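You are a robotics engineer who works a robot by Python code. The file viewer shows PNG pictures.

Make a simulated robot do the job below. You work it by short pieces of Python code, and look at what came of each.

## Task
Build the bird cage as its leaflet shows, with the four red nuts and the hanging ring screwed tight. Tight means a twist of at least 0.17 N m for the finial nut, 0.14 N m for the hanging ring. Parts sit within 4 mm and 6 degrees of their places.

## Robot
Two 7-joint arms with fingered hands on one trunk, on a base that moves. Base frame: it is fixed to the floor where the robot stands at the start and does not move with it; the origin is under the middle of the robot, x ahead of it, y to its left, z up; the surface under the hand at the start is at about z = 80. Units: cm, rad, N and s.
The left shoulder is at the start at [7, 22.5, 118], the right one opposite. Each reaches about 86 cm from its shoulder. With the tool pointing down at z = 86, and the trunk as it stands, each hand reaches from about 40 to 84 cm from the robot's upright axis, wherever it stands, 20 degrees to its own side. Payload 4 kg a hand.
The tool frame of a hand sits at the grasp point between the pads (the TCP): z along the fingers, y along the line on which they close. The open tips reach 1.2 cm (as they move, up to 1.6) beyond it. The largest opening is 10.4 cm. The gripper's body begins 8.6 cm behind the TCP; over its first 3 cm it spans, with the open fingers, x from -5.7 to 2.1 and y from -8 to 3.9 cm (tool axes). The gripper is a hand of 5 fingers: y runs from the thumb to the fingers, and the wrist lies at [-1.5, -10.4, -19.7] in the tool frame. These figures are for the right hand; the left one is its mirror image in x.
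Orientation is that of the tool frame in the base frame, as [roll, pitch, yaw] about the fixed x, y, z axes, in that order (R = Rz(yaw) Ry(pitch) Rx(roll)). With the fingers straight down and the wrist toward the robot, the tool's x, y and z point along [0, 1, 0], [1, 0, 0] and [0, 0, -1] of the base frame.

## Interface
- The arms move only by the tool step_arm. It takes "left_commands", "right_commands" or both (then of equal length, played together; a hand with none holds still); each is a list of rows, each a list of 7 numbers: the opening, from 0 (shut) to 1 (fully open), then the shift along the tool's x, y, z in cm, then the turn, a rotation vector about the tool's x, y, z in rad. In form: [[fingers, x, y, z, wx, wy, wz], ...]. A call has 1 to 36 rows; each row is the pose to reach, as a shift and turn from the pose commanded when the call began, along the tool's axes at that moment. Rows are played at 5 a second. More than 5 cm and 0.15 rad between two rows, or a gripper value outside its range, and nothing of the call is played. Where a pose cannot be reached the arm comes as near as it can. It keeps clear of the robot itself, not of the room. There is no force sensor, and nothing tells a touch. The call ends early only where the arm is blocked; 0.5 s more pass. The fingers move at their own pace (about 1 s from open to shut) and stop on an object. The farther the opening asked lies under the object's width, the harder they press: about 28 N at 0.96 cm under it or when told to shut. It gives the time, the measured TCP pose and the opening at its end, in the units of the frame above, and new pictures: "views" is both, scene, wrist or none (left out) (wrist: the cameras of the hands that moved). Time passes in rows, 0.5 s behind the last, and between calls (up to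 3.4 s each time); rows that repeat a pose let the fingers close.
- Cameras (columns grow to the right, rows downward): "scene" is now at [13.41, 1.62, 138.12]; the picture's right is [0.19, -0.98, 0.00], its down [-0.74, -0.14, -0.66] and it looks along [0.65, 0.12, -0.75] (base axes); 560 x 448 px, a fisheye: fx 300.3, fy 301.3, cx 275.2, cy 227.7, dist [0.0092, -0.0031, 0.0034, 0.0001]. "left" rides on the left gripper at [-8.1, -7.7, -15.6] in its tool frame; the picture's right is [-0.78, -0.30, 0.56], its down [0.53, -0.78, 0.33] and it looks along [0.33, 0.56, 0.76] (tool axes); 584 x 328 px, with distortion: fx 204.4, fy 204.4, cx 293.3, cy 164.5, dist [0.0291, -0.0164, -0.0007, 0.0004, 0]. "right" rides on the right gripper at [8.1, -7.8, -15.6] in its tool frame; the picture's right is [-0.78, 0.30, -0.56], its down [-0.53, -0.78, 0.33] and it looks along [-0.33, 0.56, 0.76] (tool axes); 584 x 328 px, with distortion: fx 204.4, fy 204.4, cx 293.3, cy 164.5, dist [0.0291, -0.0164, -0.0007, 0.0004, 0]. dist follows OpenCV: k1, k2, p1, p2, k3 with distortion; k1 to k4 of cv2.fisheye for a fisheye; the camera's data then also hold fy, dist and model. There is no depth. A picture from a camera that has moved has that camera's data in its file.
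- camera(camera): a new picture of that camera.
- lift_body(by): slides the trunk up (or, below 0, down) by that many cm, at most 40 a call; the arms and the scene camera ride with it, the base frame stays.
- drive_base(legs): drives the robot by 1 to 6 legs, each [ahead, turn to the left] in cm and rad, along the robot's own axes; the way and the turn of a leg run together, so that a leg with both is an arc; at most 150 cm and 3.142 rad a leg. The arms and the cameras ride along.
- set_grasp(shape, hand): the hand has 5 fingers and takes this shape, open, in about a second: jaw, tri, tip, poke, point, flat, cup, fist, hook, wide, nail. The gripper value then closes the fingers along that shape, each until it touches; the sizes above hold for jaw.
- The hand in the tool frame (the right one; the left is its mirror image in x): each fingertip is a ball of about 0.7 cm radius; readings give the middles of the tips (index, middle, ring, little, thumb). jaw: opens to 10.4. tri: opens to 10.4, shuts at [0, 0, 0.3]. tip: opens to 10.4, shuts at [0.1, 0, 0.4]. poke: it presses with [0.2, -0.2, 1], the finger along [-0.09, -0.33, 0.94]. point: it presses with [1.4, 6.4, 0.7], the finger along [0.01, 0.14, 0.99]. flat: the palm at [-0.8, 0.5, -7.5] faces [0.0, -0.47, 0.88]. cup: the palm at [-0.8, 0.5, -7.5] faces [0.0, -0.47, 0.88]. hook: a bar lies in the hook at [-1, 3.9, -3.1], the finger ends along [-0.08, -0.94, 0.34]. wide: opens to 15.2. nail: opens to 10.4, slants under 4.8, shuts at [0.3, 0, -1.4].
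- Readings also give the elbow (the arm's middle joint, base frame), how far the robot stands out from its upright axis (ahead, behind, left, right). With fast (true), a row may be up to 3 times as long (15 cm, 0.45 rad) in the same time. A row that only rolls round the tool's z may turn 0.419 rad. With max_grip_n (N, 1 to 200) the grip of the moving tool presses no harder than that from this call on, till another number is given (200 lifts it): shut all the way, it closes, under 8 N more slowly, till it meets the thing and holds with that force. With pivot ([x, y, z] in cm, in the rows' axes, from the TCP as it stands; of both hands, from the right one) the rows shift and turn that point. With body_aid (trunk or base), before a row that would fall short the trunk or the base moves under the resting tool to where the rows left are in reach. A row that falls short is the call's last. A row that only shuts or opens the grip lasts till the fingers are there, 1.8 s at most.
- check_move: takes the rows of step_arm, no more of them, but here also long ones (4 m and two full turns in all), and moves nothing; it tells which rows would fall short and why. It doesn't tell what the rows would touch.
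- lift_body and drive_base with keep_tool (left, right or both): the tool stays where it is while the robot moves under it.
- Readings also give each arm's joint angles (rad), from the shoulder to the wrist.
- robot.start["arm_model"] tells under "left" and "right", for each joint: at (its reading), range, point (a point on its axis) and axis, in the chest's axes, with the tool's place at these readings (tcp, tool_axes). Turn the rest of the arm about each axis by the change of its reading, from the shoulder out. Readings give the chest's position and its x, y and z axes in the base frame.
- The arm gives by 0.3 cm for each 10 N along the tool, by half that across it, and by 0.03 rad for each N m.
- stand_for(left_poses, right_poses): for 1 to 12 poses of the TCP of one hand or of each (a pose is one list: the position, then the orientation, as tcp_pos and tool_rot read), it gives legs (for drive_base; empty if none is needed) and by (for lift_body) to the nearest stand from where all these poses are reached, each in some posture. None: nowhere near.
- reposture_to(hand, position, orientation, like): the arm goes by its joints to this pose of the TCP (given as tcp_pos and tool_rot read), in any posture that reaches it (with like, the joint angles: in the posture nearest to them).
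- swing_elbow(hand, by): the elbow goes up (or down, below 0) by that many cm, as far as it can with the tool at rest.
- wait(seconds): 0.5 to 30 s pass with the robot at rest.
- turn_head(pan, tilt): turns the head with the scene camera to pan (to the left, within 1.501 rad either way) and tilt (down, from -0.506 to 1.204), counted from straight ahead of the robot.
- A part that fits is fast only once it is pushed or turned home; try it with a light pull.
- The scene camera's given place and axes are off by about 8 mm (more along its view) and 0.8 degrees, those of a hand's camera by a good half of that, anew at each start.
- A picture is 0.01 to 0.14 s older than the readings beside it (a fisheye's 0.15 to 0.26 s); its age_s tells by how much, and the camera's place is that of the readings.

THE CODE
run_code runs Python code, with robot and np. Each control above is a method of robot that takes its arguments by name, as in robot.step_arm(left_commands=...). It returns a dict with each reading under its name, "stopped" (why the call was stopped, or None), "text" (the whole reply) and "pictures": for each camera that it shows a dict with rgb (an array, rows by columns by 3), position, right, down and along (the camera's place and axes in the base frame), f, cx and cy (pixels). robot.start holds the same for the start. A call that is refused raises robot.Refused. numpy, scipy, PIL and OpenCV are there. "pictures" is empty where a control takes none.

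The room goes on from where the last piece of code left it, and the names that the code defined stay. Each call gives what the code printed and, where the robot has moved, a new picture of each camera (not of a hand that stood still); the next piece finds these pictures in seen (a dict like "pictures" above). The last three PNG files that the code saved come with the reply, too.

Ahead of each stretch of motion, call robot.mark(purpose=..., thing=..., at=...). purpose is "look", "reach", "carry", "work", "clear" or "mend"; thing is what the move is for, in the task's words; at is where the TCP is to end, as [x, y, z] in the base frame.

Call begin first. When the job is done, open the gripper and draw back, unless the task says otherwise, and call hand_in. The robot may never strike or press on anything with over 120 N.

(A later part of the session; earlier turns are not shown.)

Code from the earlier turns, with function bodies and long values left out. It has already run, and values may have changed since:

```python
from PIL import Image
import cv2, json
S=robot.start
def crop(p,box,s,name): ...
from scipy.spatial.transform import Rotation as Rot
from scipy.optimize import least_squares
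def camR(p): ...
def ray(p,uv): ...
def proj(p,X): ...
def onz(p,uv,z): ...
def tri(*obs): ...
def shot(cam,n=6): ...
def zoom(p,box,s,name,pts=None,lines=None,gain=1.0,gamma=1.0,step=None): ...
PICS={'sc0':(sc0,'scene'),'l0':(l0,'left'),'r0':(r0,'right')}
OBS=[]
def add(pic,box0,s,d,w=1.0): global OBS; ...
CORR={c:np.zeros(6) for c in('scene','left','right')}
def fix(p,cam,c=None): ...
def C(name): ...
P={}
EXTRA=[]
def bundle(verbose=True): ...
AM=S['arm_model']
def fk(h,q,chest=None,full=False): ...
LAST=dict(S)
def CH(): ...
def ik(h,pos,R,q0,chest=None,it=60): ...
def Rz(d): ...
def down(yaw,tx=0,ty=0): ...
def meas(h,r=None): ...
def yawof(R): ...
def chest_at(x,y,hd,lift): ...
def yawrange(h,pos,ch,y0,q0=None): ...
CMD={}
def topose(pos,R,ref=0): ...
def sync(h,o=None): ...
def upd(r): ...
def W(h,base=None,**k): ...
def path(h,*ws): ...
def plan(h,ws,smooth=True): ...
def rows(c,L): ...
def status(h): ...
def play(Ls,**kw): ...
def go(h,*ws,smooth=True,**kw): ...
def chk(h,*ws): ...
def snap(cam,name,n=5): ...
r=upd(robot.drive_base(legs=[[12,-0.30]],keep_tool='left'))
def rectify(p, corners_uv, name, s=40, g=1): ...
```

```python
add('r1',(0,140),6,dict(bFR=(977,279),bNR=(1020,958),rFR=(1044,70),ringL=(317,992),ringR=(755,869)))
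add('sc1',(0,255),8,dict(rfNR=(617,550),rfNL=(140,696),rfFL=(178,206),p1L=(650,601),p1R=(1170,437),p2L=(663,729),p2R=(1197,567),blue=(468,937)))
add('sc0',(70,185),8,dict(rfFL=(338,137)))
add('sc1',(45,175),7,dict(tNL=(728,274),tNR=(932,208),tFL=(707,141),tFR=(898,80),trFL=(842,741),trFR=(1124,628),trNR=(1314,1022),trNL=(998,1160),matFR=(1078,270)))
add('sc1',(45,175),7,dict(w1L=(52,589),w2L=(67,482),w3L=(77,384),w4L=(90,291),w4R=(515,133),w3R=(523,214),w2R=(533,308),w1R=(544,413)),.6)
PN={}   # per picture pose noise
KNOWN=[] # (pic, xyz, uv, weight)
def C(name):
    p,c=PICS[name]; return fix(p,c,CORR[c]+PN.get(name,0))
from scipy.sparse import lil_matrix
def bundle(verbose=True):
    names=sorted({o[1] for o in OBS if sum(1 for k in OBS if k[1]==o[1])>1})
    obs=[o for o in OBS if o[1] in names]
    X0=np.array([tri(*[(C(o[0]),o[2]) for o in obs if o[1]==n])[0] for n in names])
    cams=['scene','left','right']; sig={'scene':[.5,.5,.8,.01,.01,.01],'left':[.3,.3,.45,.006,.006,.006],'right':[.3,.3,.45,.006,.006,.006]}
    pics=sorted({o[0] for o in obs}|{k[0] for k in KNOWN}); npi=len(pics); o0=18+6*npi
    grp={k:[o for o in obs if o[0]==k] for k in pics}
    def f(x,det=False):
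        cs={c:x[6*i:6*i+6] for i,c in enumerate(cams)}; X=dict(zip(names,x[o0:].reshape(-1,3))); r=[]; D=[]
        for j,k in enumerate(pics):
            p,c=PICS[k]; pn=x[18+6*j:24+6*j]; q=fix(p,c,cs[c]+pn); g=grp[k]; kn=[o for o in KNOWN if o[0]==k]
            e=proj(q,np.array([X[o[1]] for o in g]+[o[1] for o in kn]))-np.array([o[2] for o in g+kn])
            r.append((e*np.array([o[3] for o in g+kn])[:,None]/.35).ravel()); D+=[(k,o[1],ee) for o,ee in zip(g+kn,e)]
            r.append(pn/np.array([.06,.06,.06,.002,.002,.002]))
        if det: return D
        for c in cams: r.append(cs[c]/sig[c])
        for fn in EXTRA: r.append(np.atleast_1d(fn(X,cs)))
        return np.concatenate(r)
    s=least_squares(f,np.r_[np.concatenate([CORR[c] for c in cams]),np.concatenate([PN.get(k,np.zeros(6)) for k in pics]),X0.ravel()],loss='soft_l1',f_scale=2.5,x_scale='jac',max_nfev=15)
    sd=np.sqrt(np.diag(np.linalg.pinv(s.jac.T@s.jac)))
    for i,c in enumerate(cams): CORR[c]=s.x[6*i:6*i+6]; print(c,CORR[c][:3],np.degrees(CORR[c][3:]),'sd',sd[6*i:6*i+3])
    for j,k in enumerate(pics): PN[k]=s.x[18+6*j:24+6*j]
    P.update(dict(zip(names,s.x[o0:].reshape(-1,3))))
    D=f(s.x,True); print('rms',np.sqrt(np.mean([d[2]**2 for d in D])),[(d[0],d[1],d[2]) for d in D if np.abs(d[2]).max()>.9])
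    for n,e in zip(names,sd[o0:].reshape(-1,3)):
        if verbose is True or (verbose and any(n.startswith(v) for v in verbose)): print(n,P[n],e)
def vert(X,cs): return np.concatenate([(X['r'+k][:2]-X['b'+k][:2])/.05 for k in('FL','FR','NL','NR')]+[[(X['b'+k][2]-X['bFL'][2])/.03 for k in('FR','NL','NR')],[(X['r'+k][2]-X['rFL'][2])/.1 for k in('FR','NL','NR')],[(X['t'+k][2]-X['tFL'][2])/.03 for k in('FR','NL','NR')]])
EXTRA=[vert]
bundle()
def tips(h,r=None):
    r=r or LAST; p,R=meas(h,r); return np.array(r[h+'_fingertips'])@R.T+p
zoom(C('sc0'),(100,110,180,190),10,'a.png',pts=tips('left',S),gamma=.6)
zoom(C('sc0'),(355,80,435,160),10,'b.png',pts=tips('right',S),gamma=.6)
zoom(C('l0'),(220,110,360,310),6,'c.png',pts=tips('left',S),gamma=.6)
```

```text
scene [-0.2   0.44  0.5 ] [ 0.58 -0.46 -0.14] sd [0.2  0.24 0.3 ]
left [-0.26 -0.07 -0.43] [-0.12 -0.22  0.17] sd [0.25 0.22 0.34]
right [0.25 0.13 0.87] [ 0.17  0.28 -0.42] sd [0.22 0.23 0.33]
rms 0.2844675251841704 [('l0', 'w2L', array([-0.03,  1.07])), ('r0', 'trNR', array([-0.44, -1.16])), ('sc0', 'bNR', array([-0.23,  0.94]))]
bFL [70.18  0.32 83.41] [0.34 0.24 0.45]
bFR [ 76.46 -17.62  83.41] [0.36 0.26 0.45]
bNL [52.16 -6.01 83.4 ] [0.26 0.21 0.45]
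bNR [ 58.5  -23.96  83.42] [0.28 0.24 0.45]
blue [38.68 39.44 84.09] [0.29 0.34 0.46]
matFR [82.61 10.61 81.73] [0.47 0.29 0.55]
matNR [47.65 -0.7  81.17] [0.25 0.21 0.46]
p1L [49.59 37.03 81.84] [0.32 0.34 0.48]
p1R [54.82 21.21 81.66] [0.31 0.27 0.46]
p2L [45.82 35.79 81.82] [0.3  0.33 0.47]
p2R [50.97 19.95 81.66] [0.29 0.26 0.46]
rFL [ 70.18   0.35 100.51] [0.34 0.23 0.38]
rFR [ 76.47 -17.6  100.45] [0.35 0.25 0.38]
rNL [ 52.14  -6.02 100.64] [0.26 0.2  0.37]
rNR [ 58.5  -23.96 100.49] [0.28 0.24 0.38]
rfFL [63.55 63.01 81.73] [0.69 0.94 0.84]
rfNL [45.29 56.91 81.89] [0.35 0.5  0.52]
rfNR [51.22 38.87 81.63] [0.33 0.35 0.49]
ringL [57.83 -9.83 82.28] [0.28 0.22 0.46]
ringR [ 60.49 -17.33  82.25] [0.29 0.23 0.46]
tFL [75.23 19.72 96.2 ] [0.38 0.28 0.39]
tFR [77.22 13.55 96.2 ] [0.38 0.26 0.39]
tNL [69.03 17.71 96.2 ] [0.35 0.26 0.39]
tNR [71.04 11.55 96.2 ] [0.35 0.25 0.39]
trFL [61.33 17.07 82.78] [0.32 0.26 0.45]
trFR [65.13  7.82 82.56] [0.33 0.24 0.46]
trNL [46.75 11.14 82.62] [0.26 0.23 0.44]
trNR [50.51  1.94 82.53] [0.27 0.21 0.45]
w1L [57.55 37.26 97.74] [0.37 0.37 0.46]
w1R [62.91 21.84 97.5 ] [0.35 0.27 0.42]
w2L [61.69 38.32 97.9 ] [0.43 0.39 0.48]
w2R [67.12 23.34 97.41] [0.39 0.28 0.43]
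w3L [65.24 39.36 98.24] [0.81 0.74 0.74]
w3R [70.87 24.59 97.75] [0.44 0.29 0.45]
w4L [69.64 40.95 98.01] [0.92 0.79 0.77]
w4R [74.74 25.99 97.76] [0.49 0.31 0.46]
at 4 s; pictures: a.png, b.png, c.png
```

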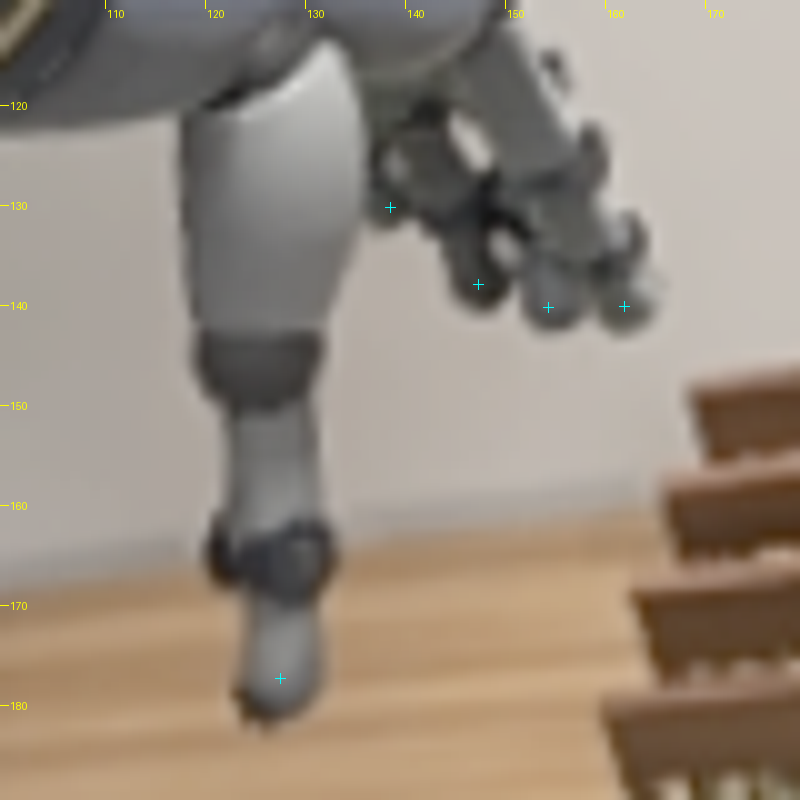

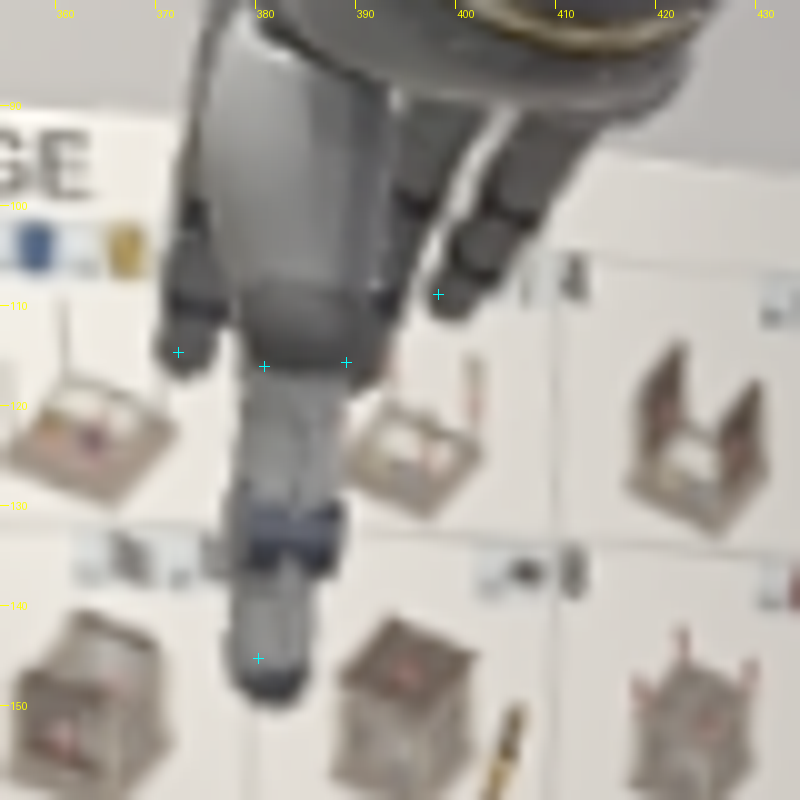

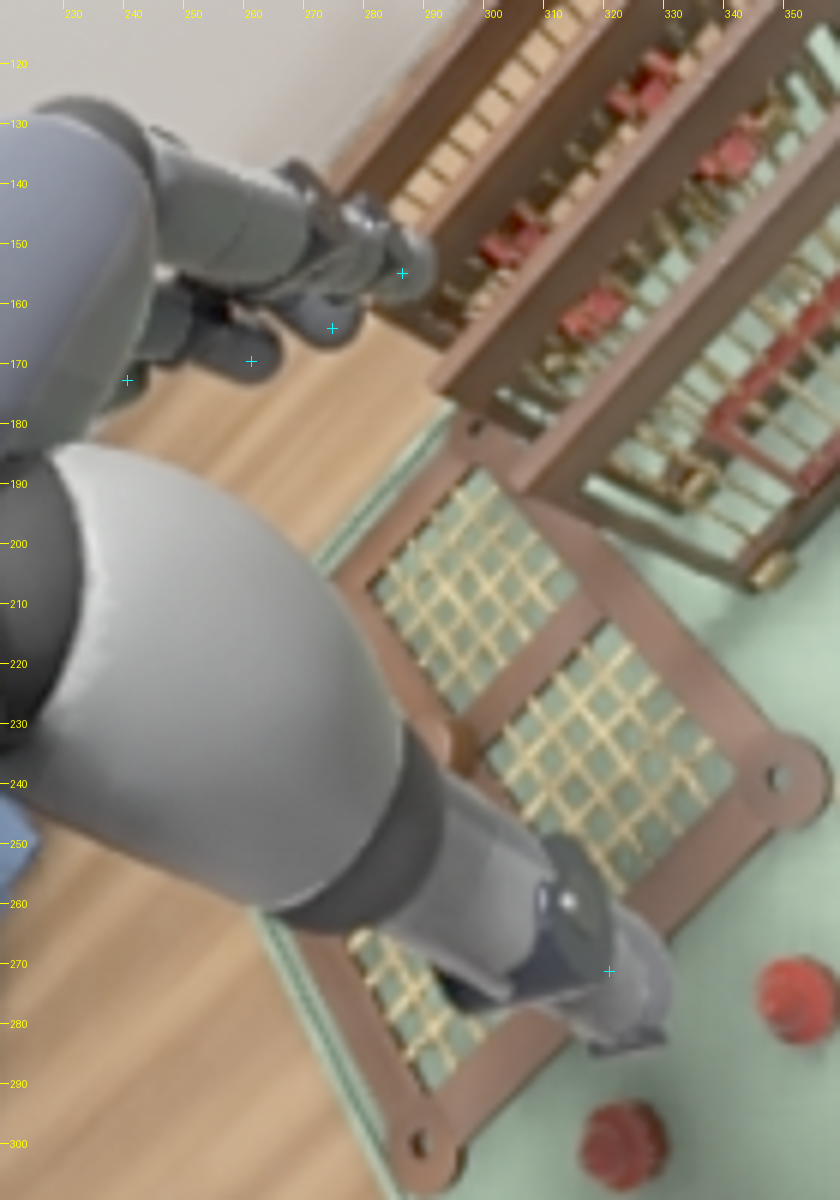

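```python
def known(pic,box0,s,X,XY,w=.5): KNOWN.append((pic,np.array(X,float),np.array([box0[0]+XY[0]/s-.5,box0[1]+XY[1]/s-.5]),w))
tl,tr=tips('left',S),tips('right',S)
for i,xy in[(0,(622,305)),(1,(551,301)),(2,(481,283)),(4,(281,678))]: known('sc0',(100,110),10,tl[i],xy,.5)
for i,xy in[(0,(186,350)),(4,(269,668))]: known('sc0',(355,80),10,tr[i],xy,.5)
for i,xy in[(0,(398,265)),(1,(326,312)),(2,(249,349))]: known('l0',(220,110),6,tl[i],xy,.25)
add('l0',(220,110),6,dict(rfFR=(476,429)))
bundle(['b','r','t'])
def cageframe():
    global CC,TH,UU
    B=np.array([P['b'+k] for k in('FL','FR','NL','NR')]); CC=B.mean(0)
    u=B[0]+B[1]-B[2]-B[3]; v=B[0]-B[1]+B[2]-B[3]; TH=np.degrees(np.arctan2(u[1]-v[0],u[0]+v[1])); UU=Rz(TH); print('cage',CC,TH,np.linalg.norm(u)/2,np.linalg.norm(v)/2)
cageframe()
def G(u,v,z): return np.r_[(CC+UU@[u,v,0])[:2],z]
def toG(X): X=np.array(X); o=(X-CC)@UU; o[...,2]=X[...,2]; return o
def simcam(h,w):
    p0=PICS['l0' if h=='left' else 'r0'][0]; pos,R=meas(h,S); Rn=down(*w[3:6]); q=dict(p0)
    q['position']=w[:3]+Rn@R.T@(p0['position']-pos); q['right'],q['down'],q['along']=(Rn@R.T@camR(p0)).T; return fix(q,h)
pts=np.array([G(a,b,z) for a in(-9.5,9.5) for b in(-9.5,9.5) for z in(82,104)])
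best=[]
for yaw in(30,45,60,75,90):
  for tx in(0,10,20,30):
    for ty in(-20,-10,0,10,20):
        R=down(yaw,tx,ty); cam=G(-1,-35,113); pos=cam-R@[8.1,-7.8,-15.6]; w=np.r_[pos,yaw,tx,ty,1]
        uv=proj(simcam('right',w),pts)
        m=min(uv[:,0].min(),uv[:,1].min(),328-uv[:,1].max(),285-uv[:,0].max())
        if m>0:
            q,e,er,mg=ik('right',pos,R,LAST['right_joint angles'])
            print(yaw,tx,ty,'m',round(m),toG(pos),toG(pos+R@[0,6,0]),round(e,2),round(mg,2),uv.min(0),uv.max(0))
```

```text
scene [-0.23  0.38  0.57] [ 0.52 -0.51 -0.26] sd [0.15 0.14 0.13]
left [-0.18  0.06 -0.47] [-0.12 -0.27  0.02] sd [0.14 0.12 0.19]
right [0.14 0.13 0.82] [ 0.22  0.23 -0.53] sd [0.11 0.16 0.18]
rms 0.30526913531109723 [('l0', 'w2L', array([-0.03,  0.92])), ('l0', array([ 56.59,  34.69, 108.93]), array([0.54, 1.42])), ('r0', 'trNR', array([-0.44, -1.17])), ('sc0', 'bNR', array([-0.27,  0.94]))]
bFL [70.06  0.42 83.52] [0.26 0.08 0.28]
bFR [ 76.37 -17.45  83.52] [0.28 0.13 0.28]
bNL [52.12 -5.93 83.51] [0.19 0.09 0.28]
bNR [ 58.49 -23.81  83.53] [0.22 0.15 0.28]
blue [38.57 39.32 84.23] [0.16 0.19 0.29]
rFL [ 70.06   0.46 100.58] [0.26 0.08 0.2 ]
rFR [ 76.39 -17.43 100.51] [0.28 0.13 0.21]
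rNL [ 52.1   -5.93 100.71] [0.18 0.09 0.2 ]
rNR [ 58.48 -23.81 100.56] [0.22 0.15 0.21]
rfFL [63.23 62.77 81.92] [0.61 0.84 0.75]
rfNL [45.09 56.71 82.04] [0.21 0.34 0.37]
rfNR [51.06 38.78 81.77] [0.21 0.21 0.33]
ringL [57.78 -9.72 82.4 ] [0.21 0.1  0.29]
ringR [ 60.44 -17.19  82.37] [0.22 0.13 0.3 ]
tFL [75.07 19.78 96.25] [0.28 0.1  0.21]
tFR [77.07 13.64 96.25] [0.28 0.09 0.22]
tNL [68.89 17.76 96.25] [0.25 0.09 0.21]
tNR [70.9  11.62 96.25] [0.25 0.08 0.21]
trFL [61.2  17.1  82.88] [0.22 0.1  0.29]
trFR [65.02  7.88 82.67] [0.24 0.09 0.29]
trNL [46.69 11.15 82.73] [0.17 0.09 0.28]
trNR [50.46  1.99 82.64] [0.19 0.09 0.29]
cage [ 64.26 -11.69  83.52] 19.51930369583869 19.005897983670025 18.96808527671056
at 4 s; pictures: none, as the robot has not moved
```

```python
res=[]
for yaw in(15,30,45,60,75,90):
  for tx in(-45,-30,-15,0,15,30,45):
    for ty in(-45,-30,-15,0,15,30,45):
        R=down(yaw,tx,ty); cam=G(-1,-36,110); pos=cam-R@[8.1,-7.8,-15.6]; w=np.r_[pos,yaw,tx,ty,1]
        c=simcam('right',w); uv=proj(c,pts)
        if (((pts-c['position'])@c['along'])<10).any(): continue
        m=min(uv[:,0].min(),uv[:,1].min(),328-uv[:,1].max(),285-uv[:,0].max())
        res.append((m,w,uv))
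res.sort(key=lambda a:-a[0])
for m,w,uv in res[:25]:
    R=down(*w[3:6]); q,e,er,mg=ik('right',w[:3],R,LAST['right_joint angles'])
    print(w[3:6],'m',round(m),toG(w[:3]),toG(w[:3]+R@[0,6,0]),round(e,2),round(mg,2),uv.min(0),uv.max(0))
```

```text
[ 75. -30.  45.] m 16 [  6.37 -23.4   97.48] [ 11.06 -20.32  99.6 ] 12.65 0.01 [36.69 86.75] [269.28 291.58]
[ 90. -45.  30.] m 8 [  8.54 -21.83 101.17] [ 11.96 -18.54 104.85] 15.2 0.11 [ 44.46 109.9 ] [254.74 319.66]
[ 90. -30.  15.] m 8 [  8.89 -24.06  98.62] [ 11.36 -19.43 101.52] 16.77 0.01 [73.01  7.79] [276.29 210.41]
[ 90. -45.  15.] m 7 [ 10.56 -22.54 102.58] [ 13.01 -18.91 106.67] 16.71 0.01 [ 7.47 66.92] [242.56 283.67]
[15. 15. 45.] m 2 [  2.99 -29.94  92.19] [  8.85 -29.3   91.09] 7.55 0.01 [ 1.77 20.51] [213.28 264.65]
[ 90. -30.  30.] m -3 [  5.95 -23.02  97.63] [  9.1  -18.62 100.23] 15.6 0.08 [99.96 54.73] [288.48 236.17]
[ 60. -15.  45.] m -6 [  5.53 -25.83  95.04] [ 10.65 -22.9   96.14] 11.8 0.01 [-6.45 43.85] [257.98 258.16]
[ 90. -45.  45.] m -7 [  6.25 -21.02 100.37] [ 10.5  -18.02 103.37] 12.84 0.01 [ 80.35 127.02] [286.34 335.02]
[ 75. -15.  45.] m -12 [  2.67 -24.48  95.04] [  6.86 -20.33  96.14] 13.16 0.01 [95.02 31.71] [296.64 221.99]
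[ 60. -15.  30.] m -15 [  8.12 -28.86  94.65] [ 13.03 -25.69  95.99] 12.92 0.01 [-15.1  -11.73] [216.27 225.46]
[ 75. -15.  30.] m -16 [  5.96 -26.74  94.65] [  9.89 -22.41  95.99] 13.75 0.01 [ 36.6  -16.13] [265.62 193.65]
[ 75. -30.  30.] m -19 [  9.07 -25.26  97.63] [ 13.25 -21.83 100.23] 14.47 0.11 [-18.6   45.46] [229.11 265.08]
[60.  0. 45.] m -20 [  1.49 -26.9   93.24] [  6.05 -23.01  93.24] 12.25 0.12 [ 55.34 -20.27] [288.29 195.39]
[ 90. -30.  45.] m -24 [  2.86 -21.92  97.48] [  6.59 -17.74  99.6 ] 12.67 0.01 [133.61  78.61] [309.5  255.56]
[ 75. -30.  15.] m -30 [ 11.65 -27.03  98.62] [ 15.23 -23.19 101.52] 15.69 0.01 [ -6.65 -30.4 ] [217.67 218.7 ]
[45.  0. 45.] m -36 [  3.76 -27.86  93.24] [  9.18 -25.28  93.24] 10.93 0.11 [-35.6   2.4] [250.61 232.91]
[75.  0. 45.] m -43 [ -0.95 -26.57  93.24] [  2.45 -21.62  93.24] 12.49 0.01 [138.5  -38.13] [327.68 169.39]
[ 90. -15.  30.] m -44 [  3.33 -25.26  94.65] [  6.   -20.05  95.99] 15.5 0.05 [141.89  -6.55] [329.09 176.7 ]
[30. 15. 45.] m -45 [  1.28 -29.12  92.19] [  6.78 -26.98  91.09] 9.68 0.11 [-44.52 -27.33] [246.76 214.11]
[15. 30. 45.] m -46 [ -1.52 -29.35  91.96] [  3.82 -27.65  89.84] 8.12 0.01 [-40.52 -46.32] [247.11 200.12]
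[ 90. -45.   0.] m -48 [ 12.16 -23.11 104.48] [ 13.58 -19.11 108.73] 18.36 0.1 [-48.46  12.97] [230.52 257.95]
[ 90. -45. -15.] m -49 [ 13.25 -23.5  106.77] [ 13.63 -19.13 110.87] 20.48 0.1 [ -6.56 -48.61] [219.34 232.58]
[ 75. -45.  30.] m -49 [ 11.88 -24.78 101.17] [ 16.04 -22.49 104.85] 14.38 0.1 [-48.68 105.75] [193.53 357.74]
[ 45. -15.  45.] m -50 [  7.94 -27.86  95.04] [ 13.64 -26.36  96.14] 10.29 0.09 [-50.2   62.13] [218.4  313.45]
[ 60. -30.  45.] m -52 [  9.38 -25.74  97.48] [ 14.71 -23.98  99.6 ] 11.46 0.01 [-51.85  98.85] [227.71 348.92]
at 4 s; pictures: none, as the robot has not moved
```

```python
res=[]
for cam in(G(-20,-30,110),G(-22,-28,115)):
 for yaw in range(-15,91,15):
  for tx in(-45,-30,-15,0,15,30,45):
    for ty in(-45,-30,-15,0,15,30,45):
        R=down(yaw,tx,ty); pos=cam-R@[8.1,-7.8,-15.6]; w=np.r_[pos,yaw,tx,ty,1]
        c=simcam('right',w); uv=proj(c,pts)
        if (((pts-c['position'])@c['along'])<10).any(): continue
        m=min(uv[:,0].min(),uv[:,1].min(),328-uv[:,1].max(),285-uv[:,0].max())
        res.append((m,w,uv))
res.sort(key=lambda a:-a[0])
for m,w,uv in res[:25]:
    R=down(*w[3:6]); q,e,er,mg=ik('right',w[:3],R,LAST['right_joint angles'])
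    print(w[3:6],'m',round(m),toG(w[:3]),toG(w[:3]+R@[0,6,0]),round(e,2),round(mg,2),uv.min(0),uv.max(0))
```

```text
[ 45. -30.  30.] m 25 [ -7.91 -23.73 102.63] [ -2.57 -22.85 105.23] 2.43 0.01 [45.2  84.95] [260.15 278.31]
[ 60. -45.  15.] m 22 [ -3.26 -24.12 102.58] [  0.68 -22.2  106.67] 4.81 0.01 [32.43 60.94] [259.01 305.72]
[15.  0. 45.] m 17 [-13.81 -23.33  98.24] [ -7.83 -23.8   98.24] 0.47 0.01 [27.13 33.1 ] [267.81 215.02]
[ 90. -30. -45.] m 16 [ -3.33 -20.47 108.93] [ -3.6  -14.86 111.05] 8.33 0.01 [22.29 20.78] [268.88 198.56]
[ 75. -45. -15.] m 13 [ -3.   -21.61 106.77] [ -1.5  -17.49 110.87] 7.41 0.01 [17.28 39.25] [272.42 254.76]
[ 75. -45. -15.] m 11 [ -5.   -19.61 111.77] [ -3.5  -15.49 115.87] 5.71 0.01 [11.01 77.38] [260.17 286.16]
[ 45. -30.  45.] m 10 [ -7.32 -22.77  97.48] [ -1.72 -22.45  99.6 ] 2.34 0.01 [46.39 88.76] [274.77 277.96]
[ 30. -15.  45.] m 8 [-11.26 -22.45 100.04] [ -5.36 -22.48 101.14] 1.08 0.01 [58.41 74.69] [276.81 248.02]
[ 90. -30. -30.] m 7 [ -6.   -18.23 110.73] [ -5.67 -12.83 113.33] 6.67 0.01 [56.22 62.81] [277.52 243.16]
[ 45. -30.  15.] m 6 [ -6.56 -26.56 103.62] [ -1.54 -25.02 106.52] 3.23 0.01 [ 5.86 24.57] [244.51 256.17]
[ 90. -45. -30.] m 6 [ -5.26 -17.67 109.27] [ -5.84 -12.96 112.95] 8.34 0.01 [ 5.66 88.53] [272.54 293.04]
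[ 60. -45.  30.] m 5 [ -4.65 -22.5  101.17] [ -0.05 -21.36 104.85] 3.74 0.01 [ 66.2  113.29] [269.34 322.53]
[ 15. -15.  30.] m 3 [-10.5  -29.4   99.65] [ -4.79 -30.63 100.99] 0.89 0.01 [ 2.75 24.07] [193.01 251.53]
[ 45. -30.  30.] m -1 [ -5.91 -25.73  97.63] [ -0.57 -24.85 100.23] 3.26 0.01 [-0.83 51.43] [245.01 261.76]
[ 15. -15.  45.] m -1 [ -8.19 -27.42  95.04] [ -2.5  -28.97  96.14] 1.09 0.01 [-1.01 57.57] [217.4  275.45]
[ 60. -30.   0.] m -2 [ -5.67 -24.71 105.39] [ -1.72 -21.34 108.39] 4.57 0.01 [64.81 -2.24] [276.93 224.26]
[ 30. -15.  45.] m -3 [ -9.26 -24.45  95.04] [ -3.36 -24.48  96.14] 1.8 0.01 [-2.61 44.15] [261.15 240.79]
[ 75. -45.   0.] m -3 [ -5.95 -18.96 109.48] [ -3.55 -15.46 113.73] 4.88 0.01 [ 85.02 105.53] [287.66 320.98]
[ 75. -30. -15.] m -4 [ -5.26 -21.85 107.81] [ -2.95 -17.13 110.71] 5.75 0.01 [85.54 19.86] [289.06 216.48]
[ 45. -30.  45.] m -4 [ -9.32 -20.77 102.48] [ -3.72 -20.45 104.6 ] 1.54 0.01 [ 94.7  112.12] [289.47 289.23]
[ 60. -45.   0.] m -5 [ -4.16 -23.42 109.48] [ -0.93 -20.67 113.73] 4.65 0.01 [-4.87 58.2 ] [245.11 309.45]
[ 75. -45.   0.] m -7 [ -3.95 -20.96 104.48] [ -1.55 -17.46 108.73] 6.65 0.01 [82.89 66.28] [292.23 280.31]
[ 90. -45. -15.] m -7 [ -7.75 -15.5  111.77] [ -7.37 -11.13 115.87] 5.7 0.01 [ 54.95 129.66] [292.24 332.3 ]
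[ 60. -30.  15.] m -8 [ -5.46 -24.61  98.62] [ -1.01 -21.83 101.52] 4.8 0.01 [97.38  0.79] [292.92 225.8 ]
[ 60. -45.  45.] m -8 [ -6.23 -20.65 100.37] [ -1.05 -20.18 103.37] 2.64 0.01 [ 92.96 128.71] [292.95 324.91]
at 4 s; pictures: none, as the robot has not moved
```

```python
rng=np.random.default_rng(0)
def ikall(h,w,n=12):
    lo,hi=np.array(AM[h]['range']).T; out=[]
    for i in range(n):
        q,e,er,mg=ik(h,np.array(w[:3]),down(*w[3:6]),lo+(hi-lo)*(.15+.7*rng.random(7)))
        if e<.1 and er<.01: out.append((round(mg,2),q))
    out.sort(key=lambda a:-a[0]); return out
for yaw,tx,ty,cam in[(25,-15,30,G(-22,-31,111)),(30,-15,20,G(-22,-31,113)),(20,-5,30,G(-22,-31,111)),(45,-25,15,G(-22,-31,113))]:
    R=down(yaw,tx,ty); pos=cam-R@[8.1,-7.8,-15.6]; w=np.r_[pos,yaw,tx,ty,1]
    uv=proj(simcam('right',w),pts); print(w,toG(pos),uv.min(0),uv.max(0)); print(ik('right',pos,R,LAST['right_joint angles'])); print(ikall('right',w)[:3])
    chk('right',dict(p=pos,yaw=yaw,tx=tx,ty=ty))
```

```text
[ 64.58 -43.81  95.65  25.   -15.    30.     1.  ] [-10.43 -30.38  95.65] [ 25.51 -13.21] [209.77 214.28]
(array([ 0.84,  0.63, -0.37,  1.16, -1.54,  1.34, -2.99]), np.float64(2.160821321900799), np.float64(0.5624163383949128), np.float64(0.009999999999999787))
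[(np.float64(0.72), array([ 0.84,  0.68, -0.44,  1.19,  1.66, -1.29, -0.4 ])), (np.float64(0.66), array([ 1.58,  0.91, -1.89,  1.19, -0.39,  0.81,  2.34])), (np.float64(0.47), array([ 0.78,  0.45, -0.04,  1.19,  1.31, -1.54, -0.42]))]
right hand would fall short: row 1 (row 1: joint 7 at its end (1 is at the shoulder); short by 6.9 cm and 0.244 rad; another posture of the arm reaches the last pose; with body_aid the robot looks for a place from which the rows are in reach)
right fingertips at the last pose, as now bent (base frame): [[69.8, -41.7, 97.1], [70.5, -42.9, 96.2], [71.1, -44.5, 95.7], [71.4, -46.7, 96.5], [59.1, -45.6, 94.3]]
[ 65.48 -45.2   97.97  30.   -15.    20.     1.  ] [-10.05 -31.99  97.97] [  7.19 -46.29] [205.54 191.85]
(array([ 0.97,  0.65, -0.47,  1.12, -1.54,  1.35, -2.99]), np.float64(2.669532721898181), np.float64(0.6948804761987168), np.float64(0.009999999999999787))
[(np.float64(0.7), array([ 1.62,  0.9 , -1.83,  1.17, -0.54,  0.86,  2.31])), (np.float64(0.67), array([ 0.94,  0.68, -0.48,  1.17,  1.61, -1.34, -0.52])), (np.float64(0.66), array([ 0.93,  0.66, -0.45,  1.17,  1.59, -1.35, -0.52]))]
right hand would fall short: row 1 (row 1: joint 7 at its end (1 is at the shoulder); short by 7.8 cm and 0.297 rad; another posture of the arm reaches the last pose; with body_aid the robot looks for a place from which the rows are in reach)
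right fingertips at the last pose, as now bent (base frame): [[70.3, -42.4, 99.4], [71.2, -43.7, 98.8], [72.0, -45.2, 98.6], [72.4, -47.3, 99.7], [60.3, -47.7, 96.5]]
[ 62.32 -44.75  94.08  20.    -5.    30.     1.  ] [-12.87 -30.51  94.08] [ 28.43 -56.94] [216.05 182.1 ]
(array([ 0.87,  0.7 , -0.49,  1.18, -1.54,  1.38, -2.99]), np.float64(1.832233263492026), np.float64(0.4768911947397618), np.float64(0.009999999999999787))
[(np.float64(0.55), array([ 0.82,  0.64, -0.35,  1.21,  1.5 , -1.45, -0.32])), (np.float64(0.5), array([ 0.8 ,  0.59, -0.27,  1.21,  1.42, -1.51, -0.32])), (np.float64(0.48), array([ 1.57,  0.92, -1.86,  1.21, -0.58,  0.88,  2.53]))]
right hand would fall short: row 1 (row 1: joint 7 at its end (1 is at the shoulder); short by 7.0 cm and 0.227 rad; another posture of the arm reaches the last pose; with body_aid the robot looks for a place from which the rows are in reach)
right fingertips at the last pose, as now bent (base frame): [[67.6, -42.6, 94.7], [68.2, -43.9, 93.8], [68.8, -45.4, 93.3], [69.2, -47.7, 94.1], [56.7, -46.6, 93.6]]
[ 67.09 -42.15 100.43  45.   -25.    15.     1.  ] [ -7.51 -29.65 100.43] [ 12.79 -22.36] [245.68 210.41]
(array([ 1.02,  0.5 , -0.33,  0.96, -1.54,  1.47, -2.99]), np.float64(3.7761086357670783), np.float64(0.9833822403717768), np.float64(0.009999999999999787))
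[(np.float64(0.91), array([ 1.45,  0.84, -1.52,  1.09, -0.56,  1.01,  2.09])), (np.float64(0.76), array([ 1.08,  0.71, -0.76,  1.09,  1.99, -1.24, -0.83])), (np.float64(0.72), array([ 1.17,  0.77, -0.95,  1.09,  2.14, -1.17, -0.87]))]
right hand would fall short: row 1 (row 1: joint 7 at its end (1 is at the shoulder); short by 8.1 cm and 0.471 rad; another posture of the arm reaches the last pose; with body_aid the robot looks for a place from which the rows are in reach)
right fingertips at the last pose, as now bent (base frame): [[70.9, -38.5, 102.8], [72.1, -39.6, 102.3], [73.2, -40.9, 102.3], [73.9, -42.9, 103.4], [62.9, -45.6, 98.0]]
at 4 s; pictures: scene
```

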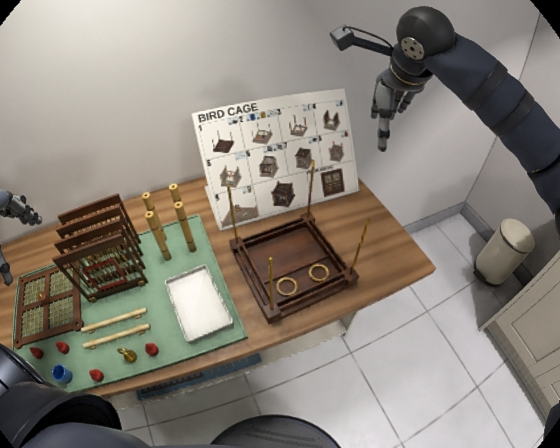

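```python
res=[]
for cam in(G(-22,-28,110),G(-26,-26,110),G(-20,-33,108),G(-25,-30,113),G(-28,-22,110)):
 for yaw in range(-40,21,10):
  for tx in(-20,-10,0,10,20,30):
    for ty in(20,30,40,50,60,70):
        R=down(yaw,tx,ty); pos=cam-R@[8.1,-7.8,-15.6]; w=np.r_[pos,yaw,tx,ty,1]
        c=simcam('right',w); uv=proj(c,pts)
        if (((pts-c['position'])@c['along'])<10).any(): continue
        m=min(uv[:,0].min(),uv[:,1].min(),328-uv[:,1].max(),285-uv[:,0].max())
        if m>5: res.append((m,w,uv,cam))
res.sort(key=lambda a:-a[0])
for m,w,uv,cam in res[:70]:
    R=down(*w[3:6]); q,e,er,mg=ik('right',w[:3],R,LAST['right_joint angles'],it=30)
    if e<.1 and mg>.03: print(toG(cam),w[3:6],'m',round(m),toG(w[:3]),round(mg,2),q,uv.min(0),uv.max(0))
```

```text
[-25. -30. 113.] [-40.  30.  60.] m 25 [-16.03 -23.51  97.28] 0.45 [ 0.61  1.07 -0.63  1.68 -1.21  0.87 -2.55] [27.25 96.38] [259.74 279.06]
[-25. -30. 113.] [-10.  10.  60.] m 24 [-15.53 -23.38  97.63] 0.13 [ 0.61  0.92 -0.49  1.55 -1.2   1.08 -2.87] [38.19 72.73] [260.5  252.26]
[-25. -30. 113.] [-20.  20.  60.] m 24 [-16.49 -22.82  97.32] 0.22 [ 0.61  0.97 -0.54  1.58 -1.18  1.07 -2.79] [45.19 65.2 ] [261.22 245.43]
[-25. -30. 113.] [ 0.  0. 60.] m 22 [-14.49 -23.69  98.19] 0.05 [ 0.59  0.85 -0.41  1.52 -1.23  1.11 -2.95] [37.67 83.15] [262.98 260.57]
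[-20. -33. 108.] [-20.  20.  70.] m 18 [ -9.86 -23.85  94.46] 0.05 [ 0.65  0.66 -0.43  1.25 -1.22  1.17 -2.95] [30.73 99.61] [266.54 290.7 ]
[-25. -30. 113.] [-30.  30.  60.] m 16 [-17.29 -22.05  97.28] 0.3 [ 0.61  1.   -0.56  1.61 -1.16  1.07 -2.7 ] [58.53 61.02] [268.54 239.85]
[-26. -26. 110.] [-10.  10.  60.] m 16 [-16.53 -19.38  94.63] 0.14 [ 0.48  0.96 -0.51  1.69 -1.21  0.95 -2.86] [30.47 39.87] [268.87 238.77]
[-22. -28. 110.] [-30.  30.  60.] m 16 [-14.29 -20.05  94.28] 0.31 [ 0.63  0.91 -0.63  1.58 -1.23  1.01 -2.69] [21.55 46.28] [269.36 250.63]
[-20. -33. 108.] [-30.  30.  70.] m 16 [-10.34 -23.38  94.43] 0.12 [ 0.64  0.69 -0.46  1.28 -1.2   1.15 -2.88] [42.61 99.13] [269.4  286.58]
[-28. -22. 110.] [  0. -10.  60.] m 15 [-15.51 -17.85  95.98] 0.16 [ 0.36  1.02 -0.49  1.87 -1.27  0.64 -2.85] [18.77 74.91] [270.39 277.82]
[-26. -26. 110.] [-20.  20.  60.] m 14 [-17.49 -18.82  94.32] 0.23 [ 0.5   1.01 -0.56  1.72 -1.19  0.94 -2.78] [34.03 29.78] [270.79 232.3 ]
[-26. -26. 110.] [ 0.  0. 60.] m 13 [-15.49 -19.69  95.19] 0.06 [ 0.46  0.88 -0.42  1.66 -1.24  0.99 -2.94] [33.66 53.01] [272.47 246.77]
[-28. -22. 110.] [-10.   0.  60.] m 12 [-16.55 -17.61  95.19] 0.25 [ 0.42  1.11 -0.6   1.89 -1.26  0.59 -2.75] [12.24 60.87] [270.17 267.18]
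[-28. -22. 110.] [-20.  10.  60.] m 12 [-17.53 -17.12  94.63] 0.36 [ 0.46  1.16 -0.69  1.92 -1.26  0.57 -2.65] [12.16 49.17] [272.04 258.26]
[-28. -22. 110.] [ 10. -20.  60.] m 11 [-14.46 -17.85  96.99] 0.08 [ 0.31  0.89 -0.35  1.84 -1.31  0.72 -2.93] [30.66 90.37] [274.39 290.4 ]
[-26. -26. 110.] [-40.  30.  60.] m 10 [-17.03 -19.51  94.28] 0.47 [ 0.52  1.12 -0.69  1.81 -1.24  0.71 -2.53] [10.36 60.7 ] [265.86 264.64]
[-28. -22. 110.] [-30.  20.  60.] m 9 [-18.37 -16.4   94.32] 0.46 [ 0.49  1.2  -0.74  1.95 -1.27  0.57 -2.54] [19.16 40.72] [275.9  250.83]
[-28. -22. 110.] [  0. -10.  40.] m 9 [-17.27 -22.83  94.06] 0.15 [ 0.7   1.22 -0.89  1.86 -1.39  0.56 -2.86] [ 8.7  14.71] [215.16 237.25]
[-26. -26. 110.] [-30.  30.  60.] m 8 [-18.29 -18.05  94.28] 0.31 [ 0.5   1.04 -0.59  1.75 -1.17  0.93 -2.69] [44.54 23.58] [276.62 227.13]
[-25. -30. 113.] [-10.   0.  70.] m 7 [-12.35 -23.5  100.05] 0.2 [ 0.51  0.84 -0.37  1.6  -1.21  0.9  -2.8 ] [ 54.54 133.82] [276.4  320.68]
[-25. -30. 113.] [-30.  20.  60.] m 7 [-15.37 -24.4   97.32] 0.36 [ 0.61  1.04 -0.61  1.65 -1.22  0.87 -2.64] [ 6.6  97.03] [250.2  286.09]
[-22. -28. 110.] [-20.  20.  60.] m 6 [-13.49 -20.82  94.32] 0.22 [ 0.63  0.88 -0.6   1.55 -1.25  1.01 -2.78] [ 6.14 50.03] [261.31 256.23]
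[-28. -22. 110.] [-10. -10.  50.] m 6 [-16.24 -22.31  94.79] 0.46 [ 0.74  1.26 -1.02  1.92 -1.49  0.33 -2.54] [ 5.92 64.37] [214.02 305.04]
[-25. -30. 113.] [-20.  10.  70.] m 5 [-12.93 -23.18  99.67] 0.27 [ 0.51  0.89 -0.41  1.62 -1.2   0.88 -2.74] [ 60.35 129.34] [279.77 312.7 ]
at 4 s; pictures: none, as the robot has not moved
```

```python
print(P['blue'],onz(C('sc0'),[70+246/8-.5,185+783/8-.5],P['blue'][2]))
RP=dict(p=G(-16.5,-23.8,97.3),yaw=-20,tx=20,ty=60)
wr=[dict(p=(63,-37,108),yaw=-19,tx=10,ty=30),RP]
wl=[dict(p=(43,37.5,102),yaw=-25,tx=0,ty=0,o=.7),dict(p=(38.6,39.3,91),yaw=-50,o=.55)]
chk('right',*wr);chk('left',*wl)
robot.mark(purpose='reach',thing='blue cup',at=[38.6,39.3,91])
r=upd(robot.set_grasp(shape='tri',hand='left')); print(r['left_fingertips'],r['left_opening'])
r=play({'left':plan('left',wl),'right':plan('right',wr)}); print(r['left_fingertips'])
```

```text
[38.57 39.32 84.23] [36.07 47.69 84.23]
every row is in reach
right fingertips at the last pose, as now bent (base frame): [[62.5, -39.5, 96.8], [62.3, -40.2, 95.3], [62.0, -41.4, 94.0], [61.6, -43.8, 93.6], [50.8, -39.4, 98.3]]
every row is in reach
left fingertips at the last pose, as now bent (base frame): [[41.8, 34.5, 90.8], [43.2, 35.5, 90.7], [44.6, 36.6, 91.1], [45.5, 37.8, 93.0], [34.8, 43.9, 90.9]]
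[[-0.98, 5.75, 0.36], [0.87, 5.94, 0.4], [2.48, -0.74, -5.28], [3.6, -0.98, -5.69], [-0.08, -5.98, 0.27]] 10.22
left t 8.0 cmd [ 38.6   39.3   91.   -50.     0.     0.     0.55] | err [-0.12  0.04  0.15] rot [ 0.19  0.01 -0.06] open 5.75 q [-0.81  0.33  1.42  2.21  1.65 -1.79 -1.03] elb [7.87, 36.12, 96.86]
right t 8.0 cmd [ 56.66 -39.64  97.3  -20.    20.    60.     1.  ] | err [-0.01 -0.13  0.21] rot [-0.03  0.12  0.13] open 10.34 q [ 0.7   1.02 -0.67  1.53 -1.08  1.04 -2.85] elb [15.7, -55.54, 105.12]
[[-0.88, 3.6, 0.32], [0.89, 3.56, 0.46], [2.56, -0.72, -5.59], [3.55, -0.88, -6.2], [0.0, -3.72, 0.32]]
at 8 s; pictures: scene, right, left
```

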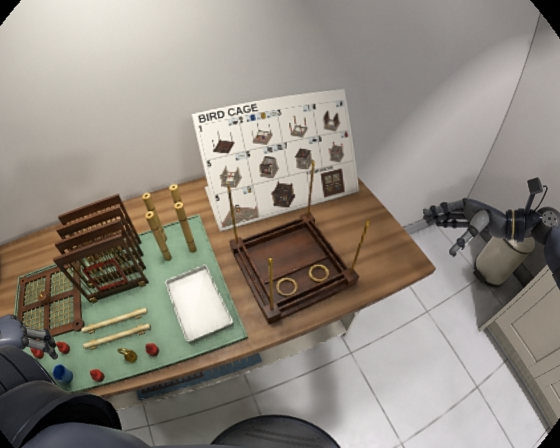

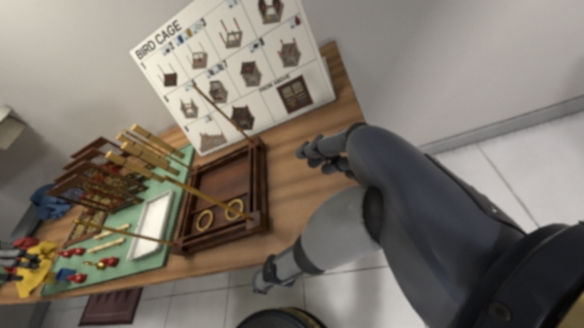

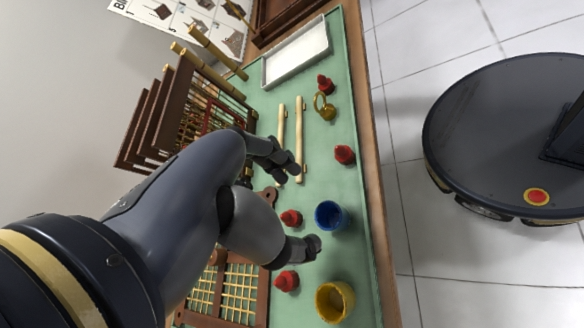

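```python
snap('left','l2');snap('right','r2')
zoom(C('l2'),(255,170,385,328),8,'a.png',gamma=.8,pts=[P['blue']])
zoom(C('l2'),(240,0,385,195),7,'b.png',gamma=.8)
zoom(C('r2'),(60,70,280,270),6,'c.png',gamma=.7,pts=[P[k] for k in P if k[0] in'brt'])
```

```text
at 8 s; pictures: a.png, b.png, c.png
```

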